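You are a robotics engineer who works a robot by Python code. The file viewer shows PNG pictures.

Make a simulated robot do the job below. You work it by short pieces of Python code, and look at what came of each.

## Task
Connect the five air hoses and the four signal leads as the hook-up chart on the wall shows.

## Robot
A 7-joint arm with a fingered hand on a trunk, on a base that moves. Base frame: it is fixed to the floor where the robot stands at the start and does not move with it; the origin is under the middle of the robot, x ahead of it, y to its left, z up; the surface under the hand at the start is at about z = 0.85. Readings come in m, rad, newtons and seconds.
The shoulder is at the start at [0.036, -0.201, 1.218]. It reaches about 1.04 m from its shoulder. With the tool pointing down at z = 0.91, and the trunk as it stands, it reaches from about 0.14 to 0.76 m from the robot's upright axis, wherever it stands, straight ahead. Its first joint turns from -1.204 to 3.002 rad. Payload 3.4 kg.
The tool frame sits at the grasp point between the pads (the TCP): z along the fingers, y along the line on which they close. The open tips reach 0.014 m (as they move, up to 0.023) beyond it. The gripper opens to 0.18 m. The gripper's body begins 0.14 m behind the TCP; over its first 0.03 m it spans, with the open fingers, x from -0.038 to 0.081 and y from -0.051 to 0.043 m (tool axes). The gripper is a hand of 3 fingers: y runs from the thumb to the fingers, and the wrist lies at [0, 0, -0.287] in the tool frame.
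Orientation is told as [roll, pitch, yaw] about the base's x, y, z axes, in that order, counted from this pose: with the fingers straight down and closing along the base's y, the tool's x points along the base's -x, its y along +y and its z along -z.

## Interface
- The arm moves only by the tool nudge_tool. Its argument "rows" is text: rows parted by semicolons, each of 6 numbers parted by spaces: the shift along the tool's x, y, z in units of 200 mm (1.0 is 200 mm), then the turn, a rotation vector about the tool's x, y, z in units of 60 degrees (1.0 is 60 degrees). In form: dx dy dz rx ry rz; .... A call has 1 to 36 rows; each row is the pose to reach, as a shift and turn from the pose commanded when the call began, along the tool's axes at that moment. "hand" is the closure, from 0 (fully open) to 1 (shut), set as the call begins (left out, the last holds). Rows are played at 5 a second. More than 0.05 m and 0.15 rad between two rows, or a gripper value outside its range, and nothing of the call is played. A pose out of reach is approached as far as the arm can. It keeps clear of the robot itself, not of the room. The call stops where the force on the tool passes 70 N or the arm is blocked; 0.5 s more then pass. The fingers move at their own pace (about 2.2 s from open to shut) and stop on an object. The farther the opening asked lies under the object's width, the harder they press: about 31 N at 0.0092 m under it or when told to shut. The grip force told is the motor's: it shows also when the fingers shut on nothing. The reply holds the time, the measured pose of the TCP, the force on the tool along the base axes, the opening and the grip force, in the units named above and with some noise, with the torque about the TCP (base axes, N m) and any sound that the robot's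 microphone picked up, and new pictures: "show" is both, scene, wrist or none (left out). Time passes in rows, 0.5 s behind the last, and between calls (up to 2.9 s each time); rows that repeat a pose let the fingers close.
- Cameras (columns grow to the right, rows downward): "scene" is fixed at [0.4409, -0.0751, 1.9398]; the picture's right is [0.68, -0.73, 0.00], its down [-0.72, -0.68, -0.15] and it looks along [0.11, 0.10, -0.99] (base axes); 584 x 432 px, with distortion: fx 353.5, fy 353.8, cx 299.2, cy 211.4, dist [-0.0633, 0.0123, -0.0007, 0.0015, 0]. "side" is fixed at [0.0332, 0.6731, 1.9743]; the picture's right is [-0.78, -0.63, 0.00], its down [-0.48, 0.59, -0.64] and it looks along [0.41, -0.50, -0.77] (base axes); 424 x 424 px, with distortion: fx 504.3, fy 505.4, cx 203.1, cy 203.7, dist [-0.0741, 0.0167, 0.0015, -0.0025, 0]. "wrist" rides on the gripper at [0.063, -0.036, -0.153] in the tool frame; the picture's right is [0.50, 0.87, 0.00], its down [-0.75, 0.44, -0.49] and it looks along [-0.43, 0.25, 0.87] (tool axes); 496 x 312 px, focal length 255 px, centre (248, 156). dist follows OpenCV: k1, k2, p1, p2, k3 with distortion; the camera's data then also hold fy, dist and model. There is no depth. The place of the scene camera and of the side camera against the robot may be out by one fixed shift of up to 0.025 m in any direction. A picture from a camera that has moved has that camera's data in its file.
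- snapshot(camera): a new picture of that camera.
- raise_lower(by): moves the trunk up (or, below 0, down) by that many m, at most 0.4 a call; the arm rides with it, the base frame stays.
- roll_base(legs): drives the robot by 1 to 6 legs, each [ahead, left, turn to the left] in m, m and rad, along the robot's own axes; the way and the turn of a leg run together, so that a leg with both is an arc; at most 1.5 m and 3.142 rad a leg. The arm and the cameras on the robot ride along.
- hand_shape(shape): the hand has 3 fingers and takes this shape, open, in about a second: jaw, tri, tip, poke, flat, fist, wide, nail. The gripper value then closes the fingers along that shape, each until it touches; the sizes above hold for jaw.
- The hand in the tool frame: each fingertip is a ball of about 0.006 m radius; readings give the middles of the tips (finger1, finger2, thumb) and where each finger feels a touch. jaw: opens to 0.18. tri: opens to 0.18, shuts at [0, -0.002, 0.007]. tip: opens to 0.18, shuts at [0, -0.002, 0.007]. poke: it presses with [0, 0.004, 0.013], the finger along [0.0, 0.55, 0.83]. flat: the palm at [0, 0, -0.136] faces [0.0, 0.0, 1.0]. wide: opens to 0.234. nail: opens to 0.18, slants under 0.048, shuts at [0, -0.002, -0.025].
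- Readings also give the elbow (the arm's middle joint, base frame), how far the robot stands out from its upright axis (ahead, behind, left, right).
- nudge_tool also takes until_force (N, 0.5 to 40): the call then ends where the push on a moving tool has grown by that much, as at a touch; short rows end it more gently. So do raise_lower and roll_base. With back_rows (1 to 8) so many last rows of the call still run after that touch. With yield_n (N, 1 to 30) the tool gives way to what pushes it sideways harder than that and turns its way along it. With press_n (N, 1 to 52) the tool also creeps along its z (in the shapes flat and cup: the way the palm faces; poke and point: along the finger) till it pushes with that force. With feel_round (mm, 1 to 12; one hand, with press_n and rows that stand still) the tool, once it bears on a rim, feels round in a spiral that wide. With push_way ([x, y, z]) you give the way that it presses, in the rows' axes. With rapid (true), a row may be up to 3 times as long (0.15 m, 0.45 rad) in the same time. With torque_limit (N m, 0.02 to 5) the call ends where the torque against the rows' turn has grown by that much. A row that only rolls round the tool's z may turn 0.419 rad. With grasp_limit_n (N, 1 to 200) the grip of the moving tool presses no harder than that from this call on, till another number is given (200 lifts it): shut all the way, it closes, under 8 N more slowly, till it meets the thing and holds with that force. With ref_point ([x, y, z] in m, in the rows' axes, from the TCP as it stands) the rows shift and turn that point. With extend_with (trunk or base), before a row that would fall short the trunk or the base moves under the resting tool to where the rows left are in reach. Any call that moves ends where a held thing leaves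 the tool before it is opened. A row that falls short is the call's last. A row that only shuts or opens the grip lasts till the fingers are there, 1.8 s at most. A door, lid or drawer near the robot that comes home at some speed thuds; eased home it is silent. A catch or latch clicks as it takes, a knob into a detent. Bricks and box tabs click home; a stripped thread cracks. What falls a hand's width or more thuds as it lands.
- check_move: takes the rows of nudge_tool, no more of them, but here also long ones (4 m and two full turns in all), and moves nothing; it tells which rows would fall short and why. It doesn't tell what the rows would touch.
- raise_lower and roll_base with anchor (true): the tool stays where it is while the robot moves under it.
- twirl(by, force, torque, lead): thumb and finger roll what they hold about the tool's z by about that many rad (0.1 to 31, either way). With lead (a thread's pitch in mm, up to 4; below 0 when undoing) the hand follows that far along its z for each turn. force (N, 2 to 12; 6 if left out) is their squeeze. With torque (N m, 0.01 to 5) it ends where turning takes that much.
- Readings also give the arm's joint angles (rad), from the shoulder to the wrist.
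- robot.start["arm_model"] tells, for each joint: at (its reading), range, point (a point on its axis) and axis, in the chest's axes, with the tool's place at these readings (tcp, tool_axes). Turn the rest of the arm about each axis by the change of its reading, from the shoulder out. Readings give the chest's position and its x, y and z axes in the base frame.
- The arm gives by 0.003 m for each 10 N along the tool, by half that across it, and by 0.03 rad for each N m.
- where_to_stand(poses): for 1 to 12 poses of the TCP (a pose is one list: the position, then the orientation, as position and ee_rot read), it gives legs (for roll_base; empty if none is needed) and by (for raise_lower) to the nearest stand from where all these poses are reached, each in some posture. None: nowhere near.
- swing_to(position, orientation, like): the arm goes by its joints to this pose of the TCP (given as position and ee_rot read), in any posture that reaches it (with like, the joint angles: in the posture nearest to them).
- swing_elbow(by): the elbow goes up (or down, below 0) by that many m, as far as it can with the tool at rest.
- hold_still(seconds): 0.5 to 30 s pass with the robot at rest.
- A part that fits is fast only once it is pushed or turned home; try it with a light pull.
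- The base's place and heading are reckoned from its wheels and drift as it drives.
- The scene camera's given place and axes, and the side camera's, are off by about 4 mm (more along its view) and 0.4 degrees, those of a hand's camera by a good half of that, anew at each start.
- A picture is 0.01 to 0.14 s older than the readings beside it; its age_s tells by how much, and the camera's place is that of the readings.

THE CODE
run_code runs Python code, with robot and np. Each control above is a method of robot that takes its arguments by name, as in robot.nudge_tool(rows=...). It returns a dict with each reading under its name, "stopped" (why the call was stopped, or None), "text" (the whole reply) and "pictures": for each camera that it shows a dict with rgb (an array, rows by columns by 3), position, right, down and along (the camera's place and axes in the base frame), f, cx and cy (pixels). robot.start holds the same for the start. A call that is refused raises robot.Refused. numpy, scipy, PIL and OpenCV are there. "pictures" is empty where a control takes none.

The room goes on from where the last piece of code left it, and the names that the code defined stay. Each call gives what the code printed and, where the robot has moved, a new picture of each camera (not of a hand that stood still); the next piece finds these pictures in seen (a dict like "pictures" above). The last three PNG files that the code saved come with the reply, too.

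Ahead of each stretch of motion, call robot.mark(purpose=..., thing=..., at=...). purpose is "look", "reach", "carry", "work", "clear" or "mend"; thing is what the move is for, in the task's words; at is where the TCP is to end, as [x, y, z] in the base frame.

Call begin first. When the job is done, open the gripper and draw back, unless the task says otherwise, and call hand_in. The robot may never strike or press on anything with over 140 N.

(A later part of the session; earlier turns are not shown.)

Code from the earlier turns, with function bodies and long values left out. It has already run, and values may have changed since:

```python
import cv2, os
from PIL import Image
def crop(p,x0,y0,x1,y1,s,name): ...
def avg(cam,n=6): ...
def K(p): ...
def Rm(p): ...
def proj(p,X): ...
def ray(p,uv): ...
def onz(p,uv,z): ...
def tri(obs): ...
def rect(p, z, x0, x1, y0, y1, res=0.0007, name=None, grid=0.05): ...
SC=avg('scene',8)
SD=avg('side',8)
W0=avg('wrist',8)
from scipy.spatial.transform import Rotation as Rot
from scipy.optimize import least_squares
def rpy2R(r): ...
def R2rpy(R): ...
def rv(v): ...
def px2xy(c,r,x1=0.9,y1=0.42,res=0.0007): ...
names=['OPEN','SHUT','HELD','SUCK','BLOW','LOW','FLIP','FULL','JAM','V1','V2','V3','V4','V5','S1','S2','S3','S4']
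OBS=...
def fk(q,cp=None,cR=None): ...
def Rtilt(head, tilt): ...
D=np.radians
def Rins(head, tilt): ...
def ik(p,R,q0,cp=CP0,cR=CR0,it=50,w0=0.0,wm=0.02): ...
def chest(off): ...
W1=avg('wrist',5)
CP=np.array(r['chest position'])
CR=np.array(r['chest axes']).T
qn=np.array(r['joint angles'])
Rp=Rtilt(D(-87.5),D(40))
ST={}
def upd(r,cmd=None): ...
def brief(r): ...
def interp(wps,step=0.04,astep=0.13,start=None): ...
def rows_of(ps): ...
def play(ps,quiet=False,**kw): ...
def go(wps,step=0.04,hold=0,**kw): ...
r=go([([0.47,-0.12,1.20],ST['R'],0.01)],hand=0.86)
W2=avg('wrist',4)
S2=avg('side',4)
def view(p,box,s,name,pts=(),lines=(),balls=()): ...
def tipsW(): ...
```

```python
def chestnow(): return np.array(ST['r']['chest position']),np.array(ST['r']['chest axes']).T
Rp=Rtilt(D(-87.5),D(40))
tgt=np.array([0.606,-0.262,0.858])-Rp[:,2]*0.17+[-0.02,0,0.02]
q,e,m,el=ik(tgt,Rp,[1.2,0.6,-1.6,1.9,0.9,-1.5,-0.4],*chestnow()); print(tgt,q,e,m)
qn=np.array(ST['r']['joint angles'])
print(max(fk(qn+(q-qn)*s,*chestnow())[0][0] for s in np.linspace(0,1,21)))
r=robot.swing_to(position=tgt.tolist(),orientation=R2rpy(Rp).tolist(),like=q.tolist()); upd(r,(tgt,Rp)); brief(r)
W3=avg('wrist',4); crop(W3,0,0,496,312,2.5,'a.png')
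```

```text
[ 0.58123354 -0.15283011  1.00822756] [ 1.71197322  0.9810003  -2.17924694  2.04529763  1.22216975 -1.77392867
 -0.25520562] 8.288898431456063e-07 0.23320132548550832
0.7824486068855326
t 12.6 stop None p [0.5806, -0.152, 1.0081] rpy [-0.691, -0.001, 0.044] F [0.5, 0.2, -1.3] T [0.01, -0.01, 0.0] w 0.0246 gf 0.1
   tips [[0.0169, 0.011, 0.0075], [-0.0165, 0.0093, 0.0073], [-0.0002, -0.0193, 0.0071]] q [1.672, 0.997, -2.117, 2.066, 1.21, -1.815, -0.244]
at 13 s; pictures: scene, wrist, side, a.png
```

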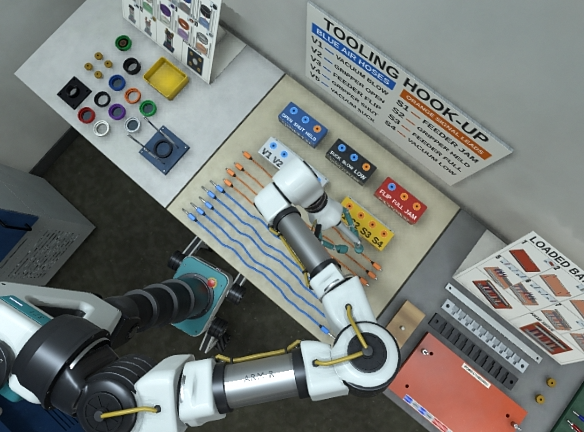

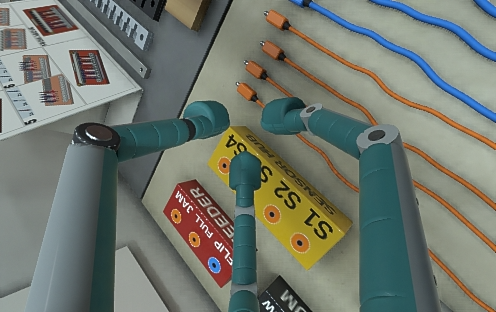

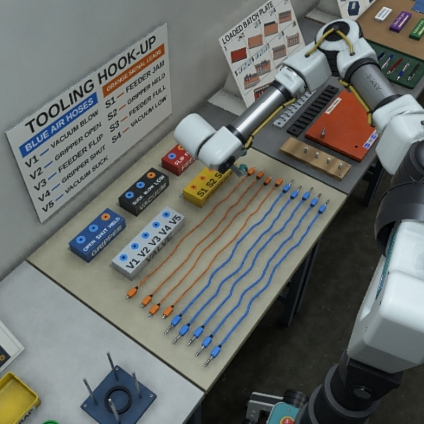

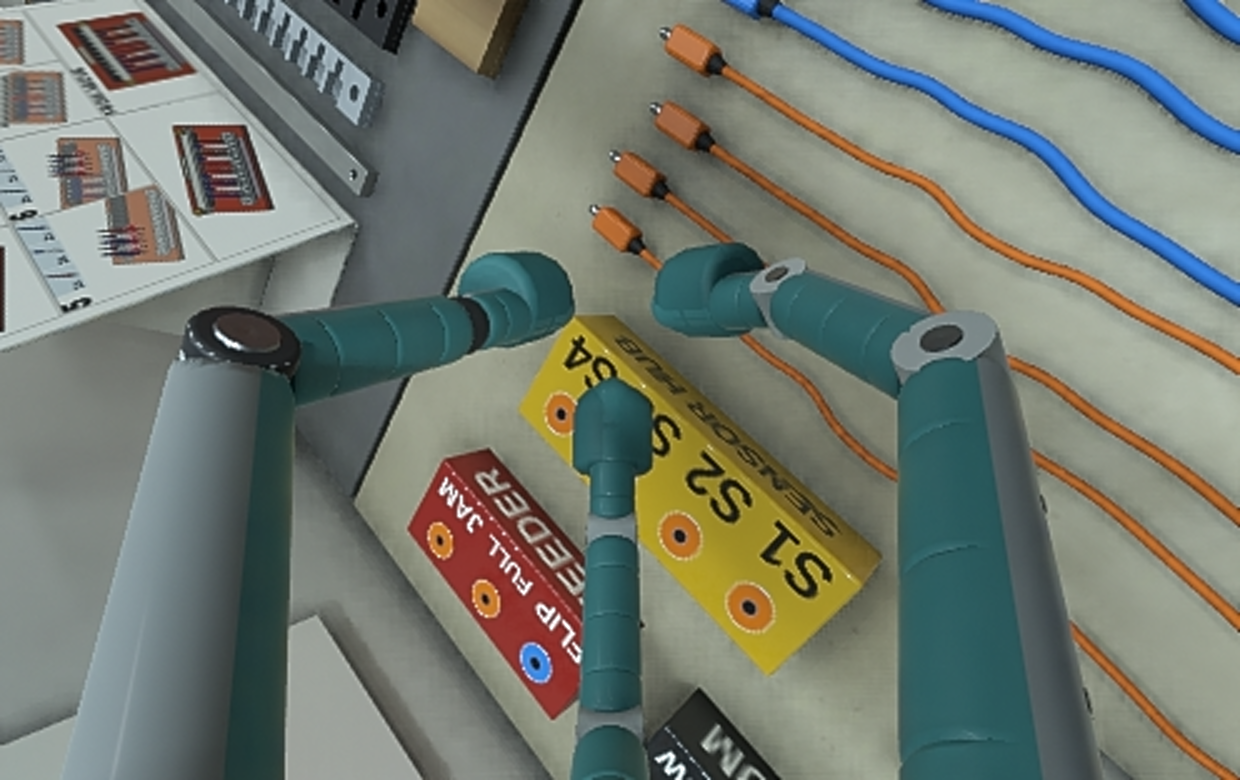

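```python
SOCK={}
for n in names:
    o=[(globals()[c],uv) for c,m,uv in OBS if m==n and c in('SC','SD')]
    X,_=tri(o); SOCK[n]=X+np.array([0.010,-0.008,0]); SOCK[n][2]=0.885
def findsock(p,X,rad=0.012,search=0.012):
    uv=proj(p,X); dist=np.dot(X-p['position'],p['along']); s=p['f']/dist
    H,Wd=p['rgb'].shape[:2]
    if dist<0.05 or not(8<uv[0]<Wd-8 and 8<uv[1]<H-8): return None
    res=0.0004; n=int((search+rad+0.004)/res); g=np.arange(-n,n+1)*res
    G=np.stack(list(np.meshgrid(X[0]+g,X[1]+g,indexing='ij'))+[np.full((len(g),len(g)),X[2])],-1)
    m=proj(p,G).astype(np.float32); im=cv2.remap(p['rgb'],m[...,0],m[...,1],cv2.INTER_CUBIC).astype(np.float32).max(2)
    k=int(0.009/res); gg=np.arange(-k,k+1)*res; rr=np.hypot(*np.meshgrid(gg,gg))
    T=np.clip((rr-0.0035)/0.002+0.5,0,1).astype(np.float32); M=(rr<0.009).astype(np.float32)
    sc=cv2.matchTemplate(im,T,cv2.TM_CCOEFF_NORMED,mask=M); sc=np.nan_to_num(sc)
    i,j=np.unravel_index(sc.argmax(),sc.shape)
    if not(0<i<sc.shape[0]-1 and 0<j<sc.shape[1]-1): return None
    di=0.5*(sc[i-1,j]-sc[i+1,j])/(sc[i-1,j]-2*sc[i,j]+sc[i+1,j]); dj=0.5*(sc[i,j-1]-sc[i,j+1])/(sc[i,j-1]-2*sc[i,j]+sc[i,j+1])
    Y=X+np.array([(i+di+k-n)*res,(j+dj+k-n)*res,0])
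    return proj(p,Y),sc[i,j],Y
VIEWS={'SC':SC,'SD':SD,'W0':W0,'W1':W1,'W2':W2,'W3':W3}
OB=[]
for c,p in VIEWS.items():
    s=''
    for n in names:
        X=SOCK[n].copy()
        if c in('SC','SD'): X=onz(p,[uv for cc,m,uv in OBS if cc==c and m==n][0],0.885)
        f=findsock(p,X)
        if f and f[1]>0.8: OB.append((c,n,f[0])); s+=f' {n}:{f[1]:.2f}({(f[2]-SOCK[n])[0]*1e3:.1f},{(f[2]-SOCK[n])[1]*1e3:.1f})'
    print(c,s)
view(W3,(225,0,305,115),10,'a.png'); view(W3,(255,200,325,270),12,'b.png')
```

```text
SC  OPEN:0.93(-6.1,11.5) SHUT:0.91(-5.1,11.6) HELD:0.96(-5.4,11.3) SUCK:0.95(-4.4,9.9) BLOW:0.95(-4.4,10.2) LOW:0.95(-4.2,9.7) FLIP:0.96(-2.9,8.5) FULL:0.92(-2.9,8.5) JAM:0.95(-2.0,8.2) V1:0.95(-8.1,10.3) V2:0.95(-8.4,10.7) V3:0.95(-7.6,10.1) V4:0.96(-7.3,10.3) V5:0.95(-6.5,10.0) S1:0.96(-5.5,9.4) S2:0.96(-5.1,8.9) S3:0.96(-5.4,8.2) S4:0.96(-4.7,8.5)
SD  OPEN:0.92(-2.6,4.1) SHUT:0.94(-2.3,3.3) HELD:0.96(-3.5,3.0) SUCK:0.93(-3.5,1.4) BLOW:0.91(-4.2,1.0) LOW:0.94(-4.9,0.6) FLIP:0.90(-4.9,-1.1) FULL:0.90(-5.1,-1.6) JAM:0.91(-5.0,-2.5) V1:0.96(-5.7,4.8) V2:0.95(-6.4,4.6) V3:0.95(-6.3,3.2) V4:0.96(-6.8,3.6) V5:0.94(-6.2,2.3) S1:0.93(-7.1,1.2) S2:0.90(-7.1,1.1) S3:0.95(-8.0,0.8) S4:0.91(-7.6,-0.3)
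W0  SUCK:0.87(5.1,-7.0) BLOW:0.90(5.1,-7.3) LOW:0.92(4.6,-8.1) FULL:0.94(5.4,-10.9) JAM:0.94(5.8,-11.5) V2:0.92(1.1,-4.2) V3:0.94(1.3,-4.8) V4:0.94(1.4,-5.3) V5:0.95(2.0,-6.1) S1:0.96(2.1,-7.6) S2:0.96(2.3,-8.7)
W1  OPEN:0.92(7.1,-5.0) SHUT:0.95(7.5,-6.3) HELD:0.95(6.9,-7.1) SUCK:0.94(6.6,-9.6) BLOW:0.95(6.3,-10.5) LOW:0.96(5.6,-11.0) FLIP:0.97(6.0,-13.3) FULL:0.96(5.6,-14.2) JAM:0.97(5.7,-14.7) V1:0.96(3.1,-5.4) V2:0.96(2.6,-6.1) V3:0.96(2.7,-7.0) V4:0.96(2.6,-7.7) V5:0.96(3.0,-8.8) S1:0.96(2.5,-10.7) S2:0.95(2.7,-11.7) S3:0.96(2.0,-12.5) S4:0.97(2.4,-13.1)
W2  OPEN:0.92(7.6,-5.1) SUCK:0.97(6.9,-9.6) BLOW:0.96(6.5,-10.2) LOW:0.95(5.9,-11.0) FLIP:0.97(6.2,-13.5) V1:0.95(3.6,-4.9) V2:0.96(3.0,-5.5) V3:0.96(3.2,-6.7) S1:0.96(2.6,-10.3) S4:0.96(2.4,-12.9)
W3  FLIP:0.98(8.3,-13.8) FULL:0.97(7.8,-15.1) JAM:0.97(7.9,-16.6) S1:0.98(3.1,-9.9) S2:0.97(3.4,-11.7) S4:0.94(3.1,-14.6)
at 13 s; pictures: a.png, b.png
```

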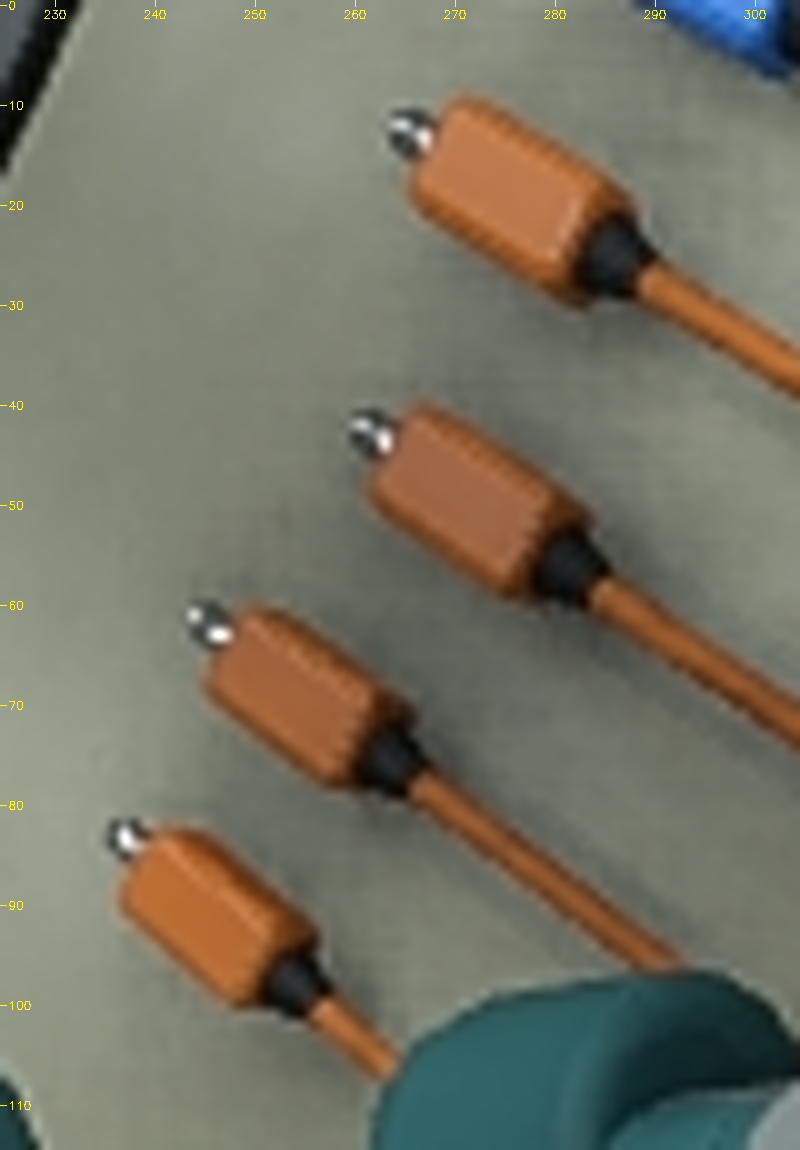

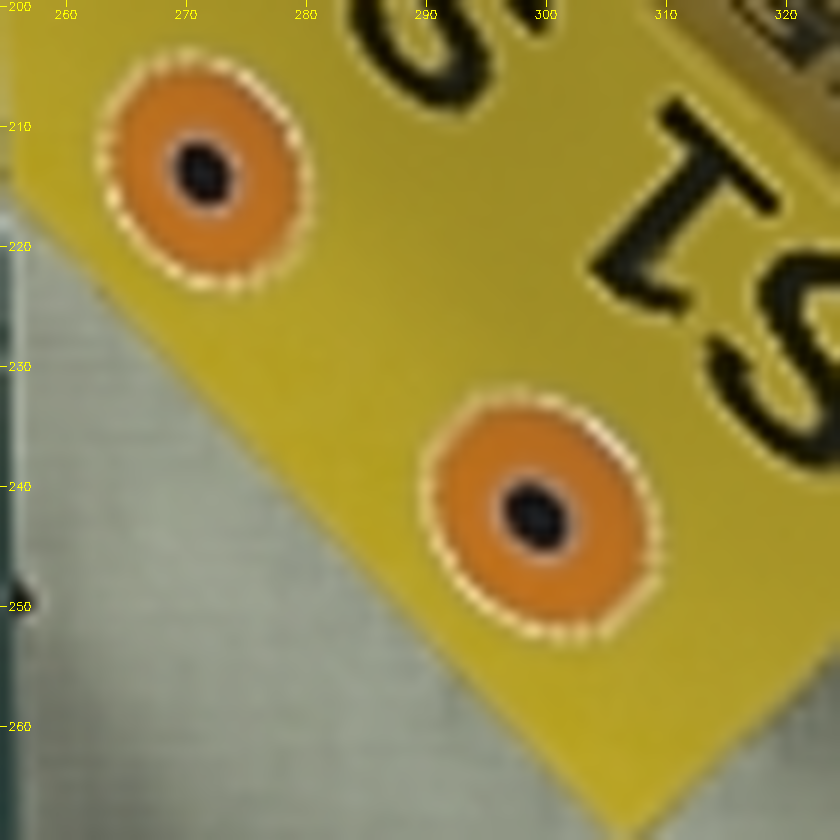

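```python
def corr(p,c):  # c: shift (3) and rotation (3) in the camera's own axes
    q=dict(p); M=Rm(p); q['position']=p['position']+M.T@c[:3]; M2=(M.T@rv(c[3:])).T
    q['right'],q['down'],q['along']=M2; return q
BLK={n:(0 if i<3 else 1 if i<6 else 2 if i<9 else 3 if i<14 else 4) for i,n in enumerate(names)}
CAL={'W':np.zeros(6)}
EXTRA=[]
def bundle():
    vs=list(VIEWS); ns=len(names)
    x0=np.r_[CAL['W'],np.zeros(6*len(vs)),np.concatenate([SOCK[n] for n in names])]
    byv={v:[(names.index(n),uv) for c,n,uv in OB if c==v] for v in vs}
    def res(x):
        cw=x[:6]; S=x[6+6*len(vs):].reshape(-1,3); out=[cw[:3]/0.002,cw[3:]/0.004]
        for i,v in enumerate(vs):
            c=x[6+6*i:12+6*i]
            if v in('SC','SD'): p=corr(VIEWS[v],c); out+=[c[:3]/0.02,c[3:]/0.008]; sg=0.15
            else:
                p=corr(VIEWS[v],c+cw); out+=[c[:3]/(0.01 if v=='W0' else 0.0006),c[3:]/(0.01 if v=='W0' else 0.0015)]; sg=0.2
            if byv[v]: out.append((proj(p,S[[k for k,_ in byv[v]]])-np.array([uv for _,uv in byv[v]])).ravel()/sg)
        for b in range(5):
            I=[i for i,n in enumerate(names) if BLK[n]==b]; out.append((S[I,2]-S[I,2].mean())/0.0001); out.append(np.diff(S[I,:2],2,axis=0).ravel()/0.0001)
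        for f in EXTRA: out.append(f(cw,S))
        return np.concatenate(out)
    s=least_squares(res,x0,x_scale=0.001,loss='soft_l1',f_scale=2)
    x=s.x; CAL['W']=x[:6]; S=x[6+6*len(vs):].reshape(-1,3)
    for i,n in enumerate(names): SOCK[n]=S[i].copy()
    for i,v in enumerate(vs): CAL[v]=x[6+6*i:12+6*i]
    sd=np.sqrt(np.diag(np.linalg.inv(s.jac.T@s.jac)))
    print('rms',np.sqrt(np.mean(s.fun**2)),'W',(x[:6]*1e3).round(1),'sd',(sd[:6]*1e3).round(1),'sock sd',(sd[-3:]*1e3).round(1))
    for v in vs: print(' ',v,(CAL[v]*1e3).round(1))
    print({n:SOCK[n].round(4).tolist() for n in names})
bundle()
```

```text
rms 0.2716890823449569 W [ 1.   0.4  1.  -0.9  0.6  0.1] sd [1.9 1.9 1.4 2.2 2.4 2.6] sock sd [2.4 1.7 2.5]
  SC [19.7  7.4 -7.5  0.8 -2.6 11. ]
  SD [  4.6 -16.3   9.3  -2.1  -2.   -1.7]
  W0 [ 0.1  0.8 -0.8 -0.1  0.3  3.6]
  W1 [ 0.1 -0.   0.   0.4  0.   0.5]
  W2 [ 0.1  0.  -0.1 -0.2  0.3 -0.5]
  W3 [-0.1  0.   0.1 -0.4 -0.2 -0.1]
{'OPEN': [0.7929, 0.252, 0.8905], 'SHUT': [0.7954, 0.2042, 0.8905], 'HELD': [0.7979, 0.1564, 0.8905], 'SUCK': [0.8035, 0.0576, 0.8899], 'BLOW': [0.806, 0.0096, 0.8899], 'LOW': [0.8085, -0.0384, 0.8899], 'FLIP': [0.8137, -0.1372, 0.8898], 'FULL': [0.8163, -0.1852, 0.8898], 'JAM': [0.8189, -0.2331, 0.8898], 'V1': [0.6643, 0.2203, 0.8904], 'V2': [0.6667, 0.1763, 0.8904], 'V3': [0.6691, 0.1324, 0.8904], 'V4': [0.6714, 0.0885, 0.8904], 'V5': [0.6738, 0.0446, 0.8904], 'S1': [0.6806, -0.0812, 0.8901], 'S2': [0.6829, -0.1251, 0.8901], 'S3': [0.6852, -0.169, 0.8901], 'S4': [0.6875, -0.213, 0.8901]}
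at 13 s; pictures: none, as the robot has not moved
```

```python
from scipy.spatial import ConvexHull
from scipy.ndimage import map_coordinates as mc
def wc(p): return corr(p,CAL['W'])
def colmap(p,col):
    im=p['rgb'].astype(float); R_,G_,B_=im[...,0],im[...,1],im[...,2]; s=im.sum(2)+30
    return ((R_-G_)*3/s/0.55 if col=='o' else (B_-G_)*3/s/0.55)
def tealmap(p):
    im=p['rgb'].astype(float); R_,G_,B_=im[...,0],im[...,1],im[...,2]
    return ((G_-R_)>0.22*G_)&(np.abs(B_-G_)<0.22*G_)&(G_>25)
DIM={'o':dict(L=.026,W=.015,H=.015,rho=.002,Lp=.010,rp=.003),'b':dict(L=.026,W=.014,H=.014,rho=.002,Lp=.028,rp=.003)}
SG=np.array([[i,j,k] for i in(-1,1) for j in(-1,1) for k in(-1,1)],float)
def corners(c,A,d): return c+(SG*(np.array([d['L'],d['W'],d['H']])/2-d['rho']))@A.T
def silh(p,c,A,d,step=1.2):
    C=corners(c,A,d); uv=proj(p,C); h=ConvexHull(uv).vertices; out=[]
    for i,j in zip(h,np.roll(h,-1)):
        e=uv[j]-uv[i]; L=np.linalg.norm(e)
        for t in (np.arange(int(L/step))+0.5)/max(1,int(L/step)): out.append((i,j,t))
    return np.array(out)
def silh_eval(p,c,A,d,S):
    C=corners(c,A,d); uv=proj(p,C); i=S[:,0].astype(int);j=S[:,1].astype(int);t=S[:,2:3]
    e=uv[j]-uv[i]; n=np.stack([e[:,1],-e[:,0]],1); n/=np.linalg.norm(n,axis=1,keepdims=True)+1e-9
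    X=C[i]*(1-t)+C[j]*t; z=(X-p['position'])@p['along']
    return proj(p,X)+n*(d['rho']*p['f']/z)[:,None],n
def edges(p,c,A,d,col,rng=3,thr=0.5,useteal=False):
    S=silh(p,c,A,d); uv,n=silh_eval(p,c,A,d,S); cm=colmap(p,col); tm=tealmap(p).astype(float); br=p['rgb'].max(2).astype(float)
    ts=np.arange(-rng-1.5,rng+2.01,0.25); Pn=uv[:,None]+n[:,None]*ts[None,:,None]
    g=lambda im:mc(im,[Pn[...,1],Pn[...,0]],order=1,mode='nearest'); v=g(cm); tv=g(tm); bv=g(br)
    keep=[];tg=[]; H,Wd=cm.shape
    for k in range(len(S)):
        if not(2<uv[k,0]<Wd-3 and 2<uv[k,1]<H-3): continue
        I=np.where((v[k,:-1]>thr)&(v[k,1:]<=thr))[0]; I=I[np.abs(ts[I])<=rng]
        if not len(I): continue
        i=I[np.abs(ts[I]).argmin()]
        if (not useteal and tv[k,i:i+9].max()>0.5) or bv[k,i:i+8].min()<45: continue
        t=ts[i]+0.25*(v[k,i]-thr)/(v[k,i]-v[k,i+1]); keep.append(k); tg.append(uv[k]+n[k]*t)
    return S[keep],np.array(tg).reshape(-1,2)
def eres(p,c,A,d,E):
    if len(E[0])==0: return np.zeros(0)
    uv,n=silh_eval(p,c,A,d,E[0]); return ((uv-E[1])*n).sum(1)
def Aflat(h): return rv([0,0,h])
def pluglines(c,A,d):
    C=c+(SG*np.array([d['L'],d['W'],d['H']])/2)@A.T
    Ls=[(C[i],C[j]) for i in range(8) for j in range(i) if np.abs(SG[i]-SG[j]).sum()==2]
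    return Ls+[(c+A[:,0]*d['L']/2,c+A[:,0]*(d['L']/2+d['Lp']))]
ZT=0.850
def blob(p,X,col,rad=0.012):
    uv=proj(p,X); s=p['f']/np.dot(X-p['position'],p['along']); cm=colmap(p,col)>0.5
    k=max(3,int(0.009*s)); cm=cv2.morphologyEx(cm.astype(np.uint8),cv2.MORPH_OPEN,cv2.getStructuringElement(cv2.MORPH_ELLIPSE,(k|1,k|1)))
    n,lab,st,cen=cv2.connectedComponentsWithStats(cm)
    if n<2: return None
    dd=np.linalg.norm(cen[1:]-uv,axis=1); i=dd.argmin()
    return onz(p,cen[1+i],X[2]) if dd[i]<rad*s*1.5 else None
PL={}
for n,(x,y) in {'o1R':(.606,-.266),'o2R':(.576,-.272),'o3R':(.544,-.265),'o4R':(.513,-.282)}.items(): PL[n]=np.array([x,y,D(-87)])
vs=[corr(VIEWS[v],CAL['W']+CAL[v]) for v in('W0','W2','W3')]
ks=list(PL); x=np.r_[[.026,.015,.015,0.850],np.concatenate([PL[k] for k in ks])]
def unpack(x):
    d=dict(DIM['o'],L=x[0],W=x[1],H=x[2]); return d,[(np.r_[x[4+3*i:6+3*i],x[3]+x[2]/2],Aflat(x[6+3*i])) for i in range(len(ks))]
for it in range(5):
    d,ps=unpack(x); E=[[edges(p,c,A,d,'o') for p in vs] for c,A in ps]
    def f(x):
        d,ps=unpack(x); return np.concatenate([eres(p,c,A,d,E[i][j]) for i,(c,A) in enumerate(ps) for j,p in enumerate(vs)])
    s=least_squares(f,x,x_scale=0.001,loss='soft_l1',f_scale=0.3); x=s.x
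print(x[:4].round(4),x[4:].reshape(-1,3).round(4),np.std(s.fun),len(s.fun))
d,ps=unpack(x)
view(vs[2],(225,0,305,115),10,'a.png',lines=sum([pluglines(c,A,d) for c,A in ps],[]))
view(vs[0],(215,125,275,200),14,'b.png',lines=sum([pluglines(c,A,d) for c,A in ps],[]))
```

```text
[0.0255 0.014  0.0119 0.8515] [[ 0.6039 -0.2642 -1.5469]
 [ 0.5744 -0.2698 -1.5137]
 [ 0.5431 -0.2636 -1.5245]
 [ 0.513  -0.2812 -1.5159]] 0.27826216732119896 339
at 13 s; pictures: a.png, b.png
```

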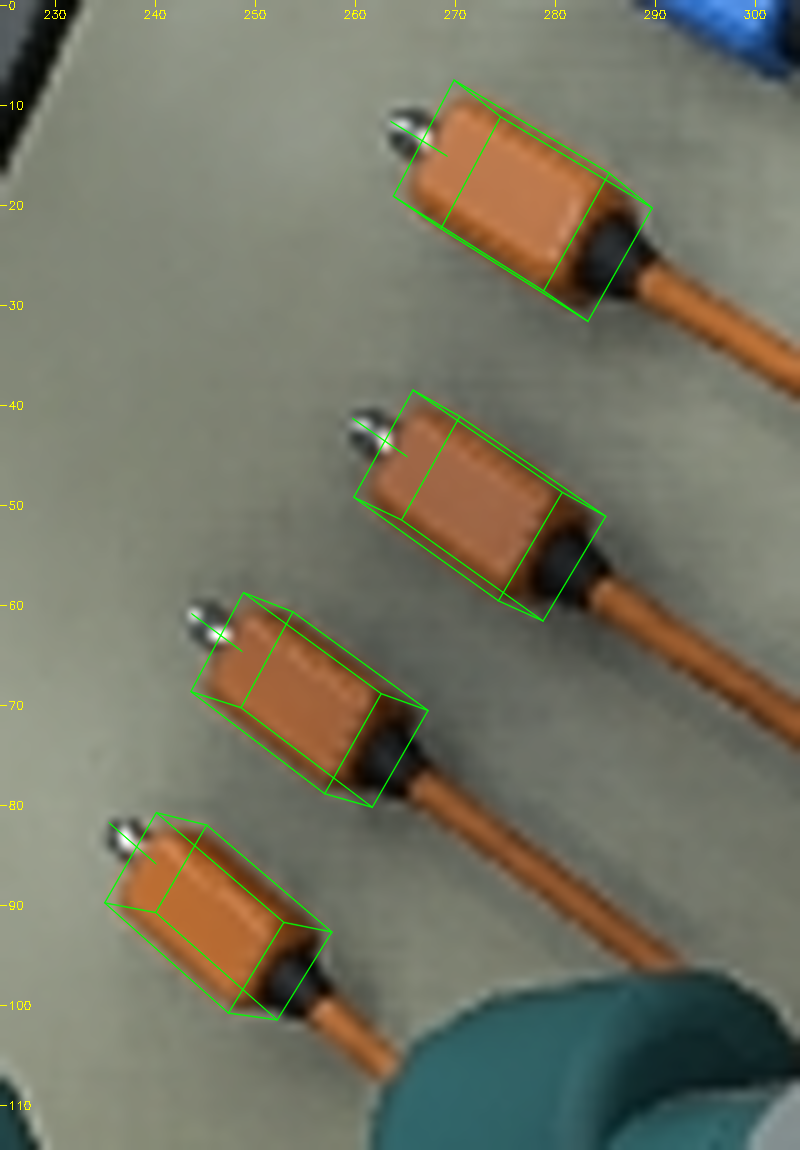

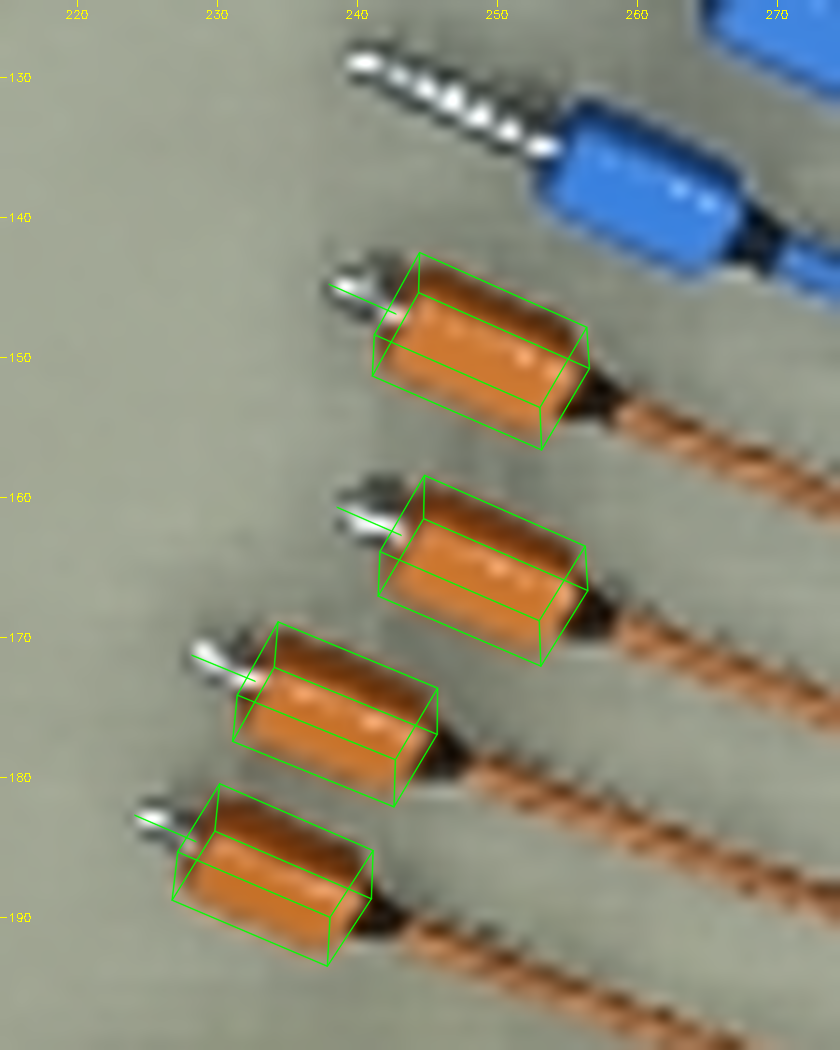

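```python
for i,k in enumerate(ks): PL[k]=x[4+3*i:7+3*i].copy()
DIM['o'].update(W=.014,H=.014,rho=.003)
def grasp_pose(pl,th=D(37),back=0.008,hb=0.006,dh=0):
    h=pl[2]; a=np.array([np.cos(h),np.sin(h),0]); R=Rtilt(h+dh,th)
    M=np.array([pl[0],pl[1],ZT+hb])-a*back
    return M-R@np.array([0.0002,0.0101,0.0074]),R
def fitflat(ps,pl,col,it=5,rng=3):
    d=DIM[col]; x=np.array(pl,float)
    for k in range(it):
        c=lambda x:np.r_[x[:2],ZT+d['H']/2]
        E=[edges(p,c(x),Aflat(x[2]),d,col,rng=rng if k>1 else rng+2) for p in ps]
        s=least_squares(lambda y:np.concatenate([eres(p,c(y),Aflat(y[2]),d,e) for p,e in zip(ps,E)]+[(y-x)*[10,10,.1]]),x,x_scale=[.001,.001,.05],loss='soft_l1',f_scale=0.3); x=s.x
    print('fit',x.round(4),'deg',np.degrees(x[2]).round(1),'n',len(s.fun),'rms',np.std(s.fun).round(2)); return x
def box_at(p,X,hw=60,hh=50):
    u,v=proj(p,X).round().astype(int); H,Wd=p['rgb'].shape[:2]
    u=int(np.clip(u,hw,Wd-hw)); v=int(np.clip(v,hh,H-hh)); return (u-hw,v-hh,u+hw,v+hh)
gp,gR=grasp_pose(PL['o3R'])
robot.mark(purpose='reach',thing='orange signal lead 3, right plug',at=gp.tolist())
r=go([(gp-gR[:,2]*0.035,gR,0.025)])
W4=avg('wrist',4); w=wc(W4)
for k in ks: PL[k]=fitflat([w],PL[k],'o')
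view(w,box_at(w,np.r_[PL['o3R'][:2],.857],90,75),6,'a.png',lines=sum([pluglines(np.r_[PL[k][:2],ZT+.007],Aflat(PL[k][2]),DIM['o']) for k in ks],[]),balls=[(t,0.006) for t in tipsW()])
```

```text
t 14.5 stop None p [0.5413, -0.2378, 0.8967] rpy [-0.652, 0.001, 0.044] F [-0.3, 0.7, -0.1] T [-0.01, 0.02, -0.04] w 0.0246 gf 0.2
   tips [[0.0169, 0.011, 0.0075], [-0.0165, 0.0093, 0.0073], [-0.0002, -0.0193, 0.0071]] q [1.438, 1.168, -2.168, 2.025, 0.934, -1.59, -0.29]
   > joints allow a turn about the tool's z of: [3.316, -2.793]
fit [ 0.6054 -0.2649 -1.5484] deg -88.7 n 45 rms 0.09
fit [ 0.5754 -0.2639 -1.5227] deg -87.2 n 36 rms 0.39
fit [ 0.5443 -0.2645 -1.5117] deg -86.6 n 48 rms 0.12
fit [ 0.5141 -0.2822 -1.5223] deg -87.2 n 55 rms 0.12
at 14 s; pictures: scene, wrist, side, a.png
```

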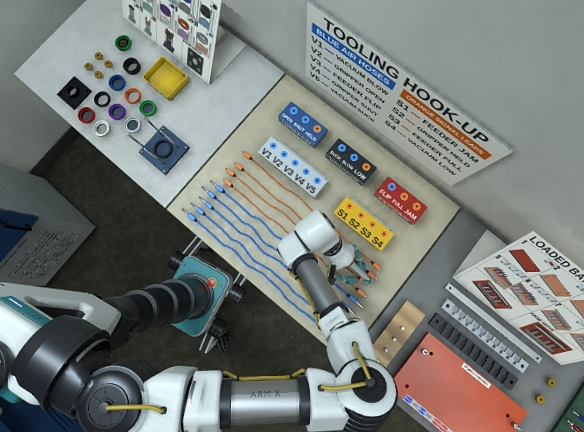

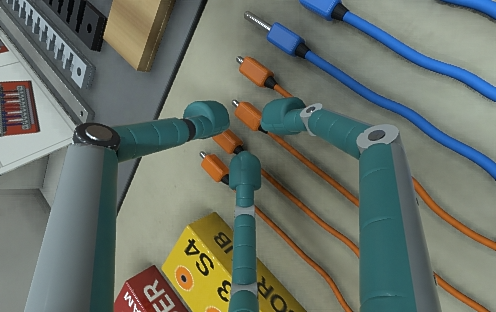

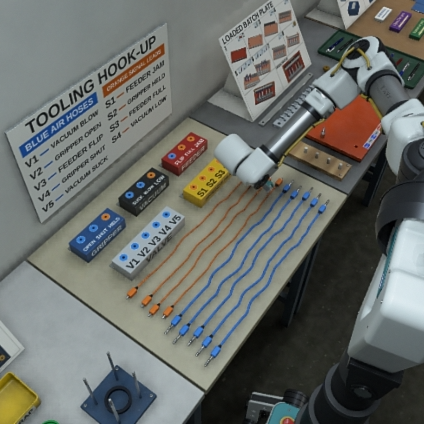

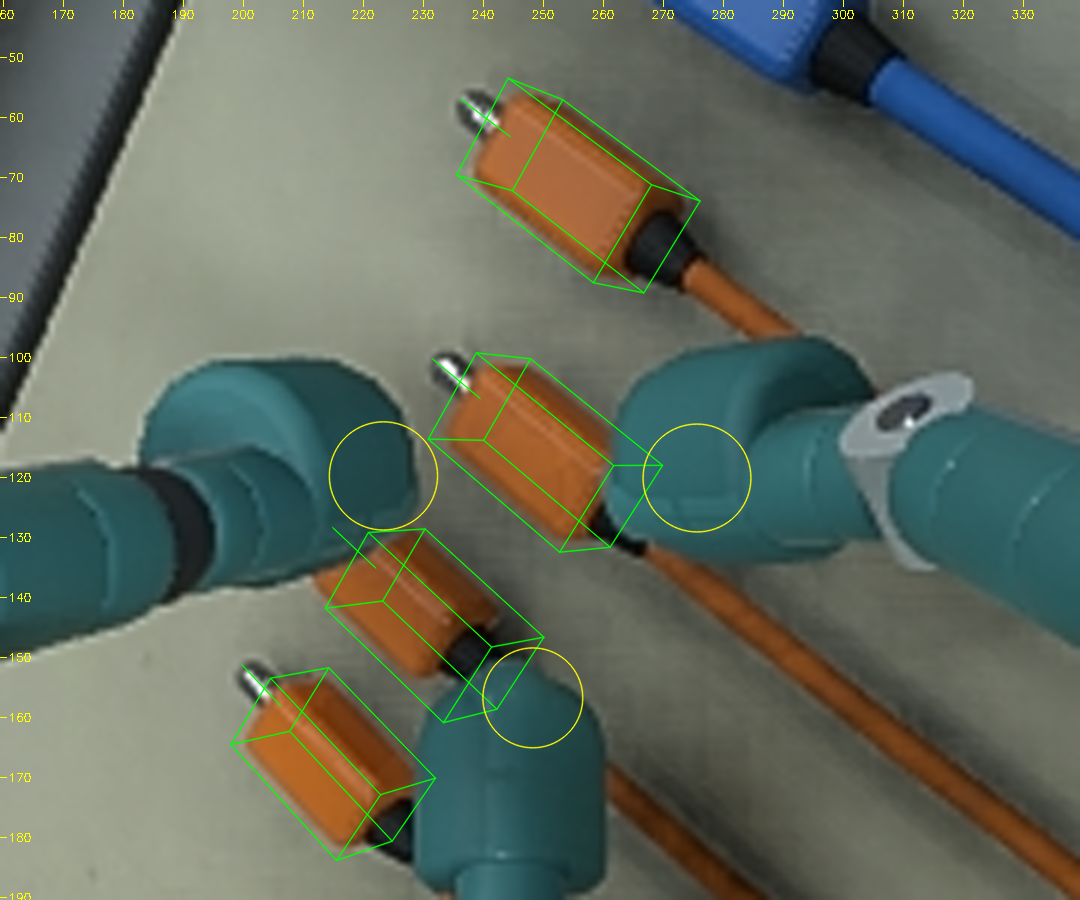

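```python
def toolcam(p):  # camera in tool frame from readings
    q=dict(p); q['position']=ST['R'].T@(p['position']-ST['p'])
    for k in('right','down','along'): q[k]=ST['R'].T@p[k]
    return q
TC=toolcam(W4); print({k:TC[k].round(4) for k in('position','right','down','along')})
TC['position']=np.array([0.063,-0.0364,-0.153])
print(TC['position'])
rr=0.019; T3=np.array([[0,-rr,.007],[rr*.866,rr/2,.007],[-rr*.866,rr/2,.007]]); U3=np.array([(220.3,124),(269.8,123),(244.7,158.4)])
print(proj(TC,T3)-U3)
EXTRA[:]=[lambda cw,S:((proj(corr(TC,cw),T3)-U3).mean(0)/0.5)]
def addview(name,p,thr=0.9):
    VIEWS[name]=p; w=wc(p); s=''
    for n in names:
        f=findsock(w,SOCK[n],search=0.005)
        if f and f[1]>thr: OB.append((name,n,f[0])); s+=f' {n}:{f[1]:.2f}({(f[2]-SOCK[n])[0]*1e3:.1f},{(f[2]-SOCK[n])[1]*1e3:.1f})'
    print(name,s)
addview('W4',W4); bundle()
w=wc(W4); PL['o2R']=np.array([.5755,-.2707,-1.51])
for k in ks: PL[k]=fitflat([w],PL[k],'o',rng=2)
```

```text
{'position': array([ 0.0625, -0.038 , -0.1528]), 'right': array([ 5.016e-01,  8.652e-01, -1.000e-04]), 'down': array([-0.7526,  0.4364, -0.4931]), 'along': array([-0.4266,  0.2475,  0.87  ])}
[ 0.063  -0.0364 -0.153 ]
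[[ 2.92327839 -3.74215971]
 [ 2.65700027 -2.65345487]
 [ 3.08342519 -1.11224194]]
W4  S4:0.97(2.1,-0.4)
rms 0.28306308997316704 W [ 1.9 -1.8  0.9 -0.6  0.4 -0.4] sd [0.5 0.5 1.3 2.2 2.4 2.5] sock sd [1.3 0.8 1.6]
  SC [18.8  9.7 -5.1  0.5 -2.3 10.6]
  SD [  7.6 -16.2  13.1  -2.   -2.2  -2.2]
  W0 [-0.2  1.7 -1.  -0.2  0.5  3.7]
  W1 [ 0.1 -0.   0.1  0.4  0.   0.5]
  W2 [ 0.   0.1 -0.1 -0.4  0.3 -0.5]
  W3 [-0.3 -0.   0.  -0.4 -0.7 -0. ]
  W4 [ 0.2 -0.   0.1  0.1  0.4 -0.2]
{'OPEN': [0.7896, 0.2498, 0.8912], 'SHUT': [0.7921, 0.2021, 0.8912], 'HELD': [0.7946, 0.1545, 0.8912], 'SUCK': [0.8003, 0.056, 0.8907], 'BLOW': [0.8028, 0.0081, 0.8907], 'LOW': [0.8053, -0.0397, 0.8907], 'FLIP': [0.8105, -0.1382, 0.8905], 'FULL': [0.8132, -0.186, 0.8905], 'JAM': [0.8158, -0.2337, 0.8905], 'V1': [0.6614, 0.218, 0.8911], 'V2': [0.6638, 0.1743, 0.8911], 'V3': [0.6662, 0.1305, 0.8911], 'V4': [0.6686, 0.0867, 0.8911], 'V5': [0.671, 0.043, 0.8911], 'S1': [0.6778, -0.0823, 0.8909], 'S2': [0.6801, -0.1261, 0.8909], 'S3': [0.6825, -0.1699, 0.8909], 'S4': [0.6848, -0.2137, 0.8909]}
fit [ 0.6028 -0.2655 -1.5465] deg -88.6 n 45 rms 0.1
fit [ 0.5733 -0.2719 -1.5236] deg -87.3 n 37 rms 0.31
fit [ 0.542  -0.2651 -1.5089] deg -86.5 n 48 rms 0.13
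fit [ 0.5118 -0.2828 -1.5207] deg -87.1 n 55 rms 0.12
at 14 s; pictures: none, as the robot has not moved
```

```python
def avg(cam,n=4):
    rs=[robot.snapshot(camera=cam) for _ in range(n)]; ps=[r['pictures'][cam] for r in rs]
    p=dict(ps[-1]); p['rgb']=np.mean([q['rgb'].astype(float) for q in ps],0).round().astype(np.uint8)
    for k in ('position','right','down','along'): p[k]=np.mean([q[k] for q in ps],0)
    if 'position' in rs[0]:
        p['tp']=np.mean([r['position'] for r in rs],0); p['tR']=Rot.from_matrix([rpy2R(r['ee_rot']) for r in rs]).mean().as_matrix(); p['sd']=np.std([r['position'] for r in rs],0); p['r']=rs[-1]
    return p
a=avg('wrist',10); print(a.keys()); print(a['r']['text'] if 'r' in a else robot.snapshot(camera='wrist')['text'])
if 'tp' in a:
    print(a['tp'],a['sd'],ST['p'],ST['cp'],R2rpy(a['tR']),R2rpy(ST['cR'])); print(a['tR'].T@(a['position']-a['tp']),Rm(a)@a['tR'])
print(a['position'],W4['position'])
```

```text
dict_keys(['position', 'right', 'down', 'along', 'f', 'cx', 'cy', 'age_s', 'rgb'])
taken
[ 0.4763 -0.1781  1.0413] [ 0.4763 -0.1781  1.0413]
at 14 s; pictures: none, as the robot has not moved
```

```python
sa=0.4915; ca=np.sqrt(1-sa*sa)
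TC=dict(W4); TC['position']=np.array([0.0630,-0.0364,-0.1528]); TC['right']=np.array([.5,np.sqrt(.75),0]); TC['along']=np.array([-np.sqrt(.75)*sa,.5*sa,ca]); TC['down']=np.cross(TC['along'],TC['right'])
def toolpose(p):
    R=Rot.from_matrix(Rm(p).T@Rm(TC)).as_matrix(); return p['position']-R@TC['position'],R
for v in('W0','W1','W2','W3','W4'):
    t,R=toolpose(VIEWS[v]); print(v,t.round(4),R2rpy(R).round(4))
print(ST['cp'],R2rpy(ST['cR']))
def look(n=3):
    p=avg('wrist',n); t,R=toolpose(p); ST['p'],ST['R']=t,R; ST['cp'],ST['cR']=t.copy(),R.copy(); p['tp'],p['tR']=t,R; ST['W']=p
    return wc(p)
bundle(); w=look(); PL['o3R']=fitflat([w],PL['o3R'],'o',rng=2)
gp,gR=grasp_pose(PL['o3R']); print(gp,ST['p'])
r=go([(gp-gR[:,2]*0.016,gR,0.02),(gp+[0,0,0.002],gR,0.004),(gp-[0,0,0.004],gR,0.002)],until_force=3)
w=look(); print(ST['p'],[t.round(4) for t in tipsW()])
view(w,(160,60,340,210),6,'a.png',lines=pluglines(np.r_[PL['o3R'][:2],ZT+.007],Aflat(PL['o3R'][2]),DIM['o']),balls=[(t,0.006) for t in tipsW()])
```

```text
W0 [ 0.3797 -0.3611  1.1305] [-0.001  -0.0001 -0.0014]
W1 [ 0.4871 -0.0855  1.2814] [0.0029 0.0012 0.2523]
W2 [ 0.4702 -0.1194  1.2025] [0.0023 0.0018 0.2507]
W3 [ 0.5804 -0.1519  1.0079] [-6.94e-01 -6.00e-04  4.12e-02]
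W4 [ 0.5421 -0.2387  0.8976] [-0.651   0.0009  0.0465]
[ 0.54209259 -0.23816341  0.89594048] [-0.64577182  0.          0.04633658]
rms 0.2808395860182714 W [ 2.  -1.5  0.9 -0.7  0.4 -0.3] sd [0.5 0.5 1.3 2.2 2.4 2.5] sock sd [1.3 0.8 1.6]
  SC [18.7  9.4 -5.5  0.6 -2.3 10.6]
  SD [  7.2 -16.2  12.3  -2.1  -2.2  -2.2]
  W0 [-0.2  1.5 -1.  -0.1  0.5  3.7]
  W1 [ 0.1 -0.   0.1  0.4  0.   0.5]
  W2 [ 0.   0.1 -0.1 -0.4  0.3 -0.5]
  W3 [-0.3  0.   0.  -0.4 -0.7 -0. ]
  W4 [ 0.2 -0.1  0.1  0.1  0.4 -0.1]
{'OPEN': [0.79, 0.2504, 0.8911], 'SHUT': [0.7925, 0.2027, 0.8911], 'HELD': [0.795, 0.155, 0.8911], 'SUCK': [0.8007, 0.0564, 0.8906], 'BLOW': [0.8032, 0.0086, 0.8906], 'LOW': [0.8057, -0.0393, 0.8905], 'FLIP': [0.8109, -0.1378, 0.8904], 'FULL': [0.8136, -0.1856, 0.8904], 'JAM': [0.8162, -0.2334, 0.8904], 'V1': [0.6617, 0.2186, 0.891], 'V2': [0.6641, 0.1748, 0.891], 'V3': [0.6665, 0.131, 0.891], 'V4': [0.6689, 0.0872, 0.891], 'V5': [0.6713, 0.0434, 0.891], 'S1': [0.6781, -0.082, 0.8908], 'S2': [0.6804, -0.1257, 0.8908], 'S3': [0.6828, -0.1695, 0.8908], 'S4': [0.6851, -0.2134, 0.8908]}
fit [ 0.5422 -0.2647 -1.5092] deg -86.5 n 48 rms 0.13
[ 0.54210474 -0.26034823  0.86798823] [ 0.54206053 -0.23874764  0.89763645]
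t 17.1 stop stopped in row 9: the force on the tool changed by as much as was asked; the commanded pose now lies on the row's line, as far along as the tool got p [0.542, -0.2605, 0.8695] rpy [-0.638, 0.001, 0.064] F [0.5, 0.2, 1.2] T [-0.01, -0.01, 0.03] w 0.0239 gf 0.1
   tips [[0.0159, 0.0089, 0.0072], [-0.0164, 0.009, 0.0068], [-0.0002, -0.0193, 0.0071]] q [1.361, 1.19, -2.149, 1.969, 0.874, -1.513, -0.33]
   > touch: [[0.0132, 0.0124, 0.0149], [-0.0141, 0.0121, 0.0155], -]
   > joints allow a turn about the tool's z of: [3.491, -2.793]
   > stopped in row 9: the force on the tool changed by as much as was asked; the commanded pose now lies on the row's line, as far along as the tool got
[ 0.54219257 -0.26013751  0.87012918] [array([ 0.5261, -0.2583,  0.8591]), array([ 0.5584, -0.2559,  0.8593]), array([ 0.5436, -0.2798,  0.8759])]
at 17 s; pictures: scene, wrist, side, a.png
```

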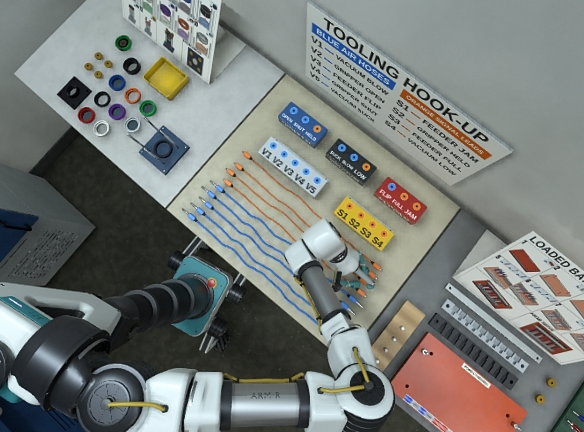

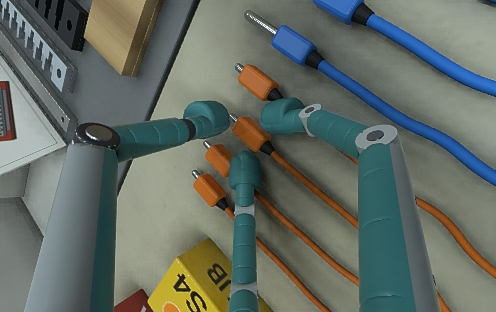

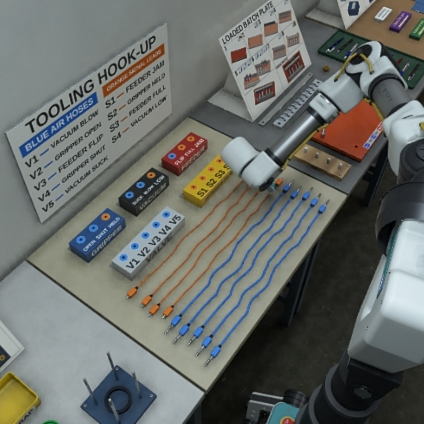

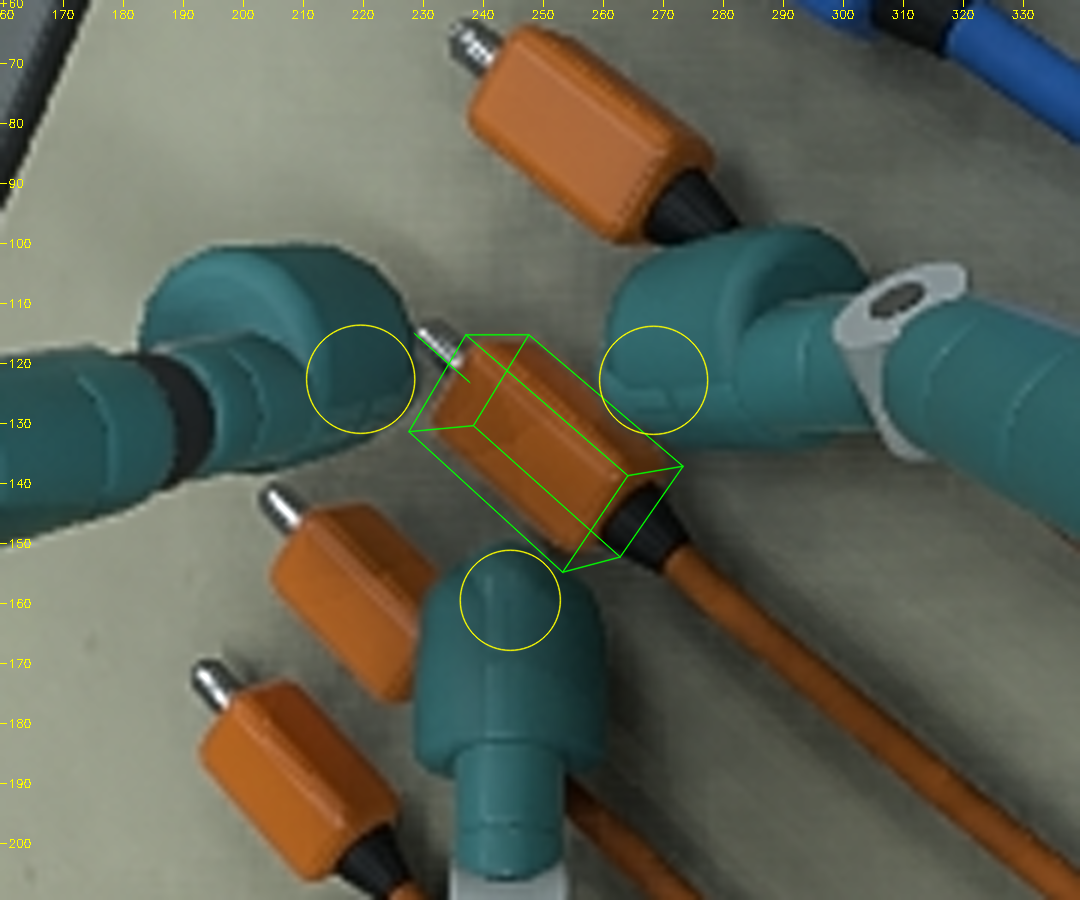

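```python
ZT=0.8506
p0,Rr=ST['cp'].copy(),ST['cR'].copy()
r=play([(p0-[0,0,0.0005],Rr),(p0-[0,0,0.001],Rr),(p0-[0,0,0.001],Rr),(p0-[0,0,0.001],Rr)],hand=1.0,grasp_limit_n=15)
w=look(); print(ST['p'],[t.round(4) for t in tipsW()])
view(w,(180,80,320,200),8,'a.png',balls=[(t,0.006) for t in tipsW()])
```

```text
t 19.0 stop None p [0.5418, -0.2587, 0.8696] rpy [-0.642, 0.001, 0.061] F [-0.1, -1.3, 5.8] T [-0.14, -0.03, -0.02] w 0.0104 gf 13.4
   tips [[0.0114, 0.0045, 0.0067], [-0.0104, 0.0038, 0.007], [0.0009, -0.0073, 0.0056]] q [1.36, 1.187, -2.149, 1.97, 0.873, -1.518, -0.325]
   > mean force: [0.03, -0.85, 3.85]
   > touch: [[0.0071, 0.0039, 0.0071], [-0.0069, 0.0042, 0.0067], [0.0003, -0.0075, 0.0121]]
   > joints allow a turn about the tool's z of: [3.491, -2.793]
[ 0.54054    -0.26073259  0.87053037] [array([ 0.5292, -0.2618,  0.8625]), array([ 0.551 , -0.2612,  0.8627]), array([ 0.5402, -0.27  ,  0.8704])]
at 19 s; pictures: scene, wrist, side, a.png
```

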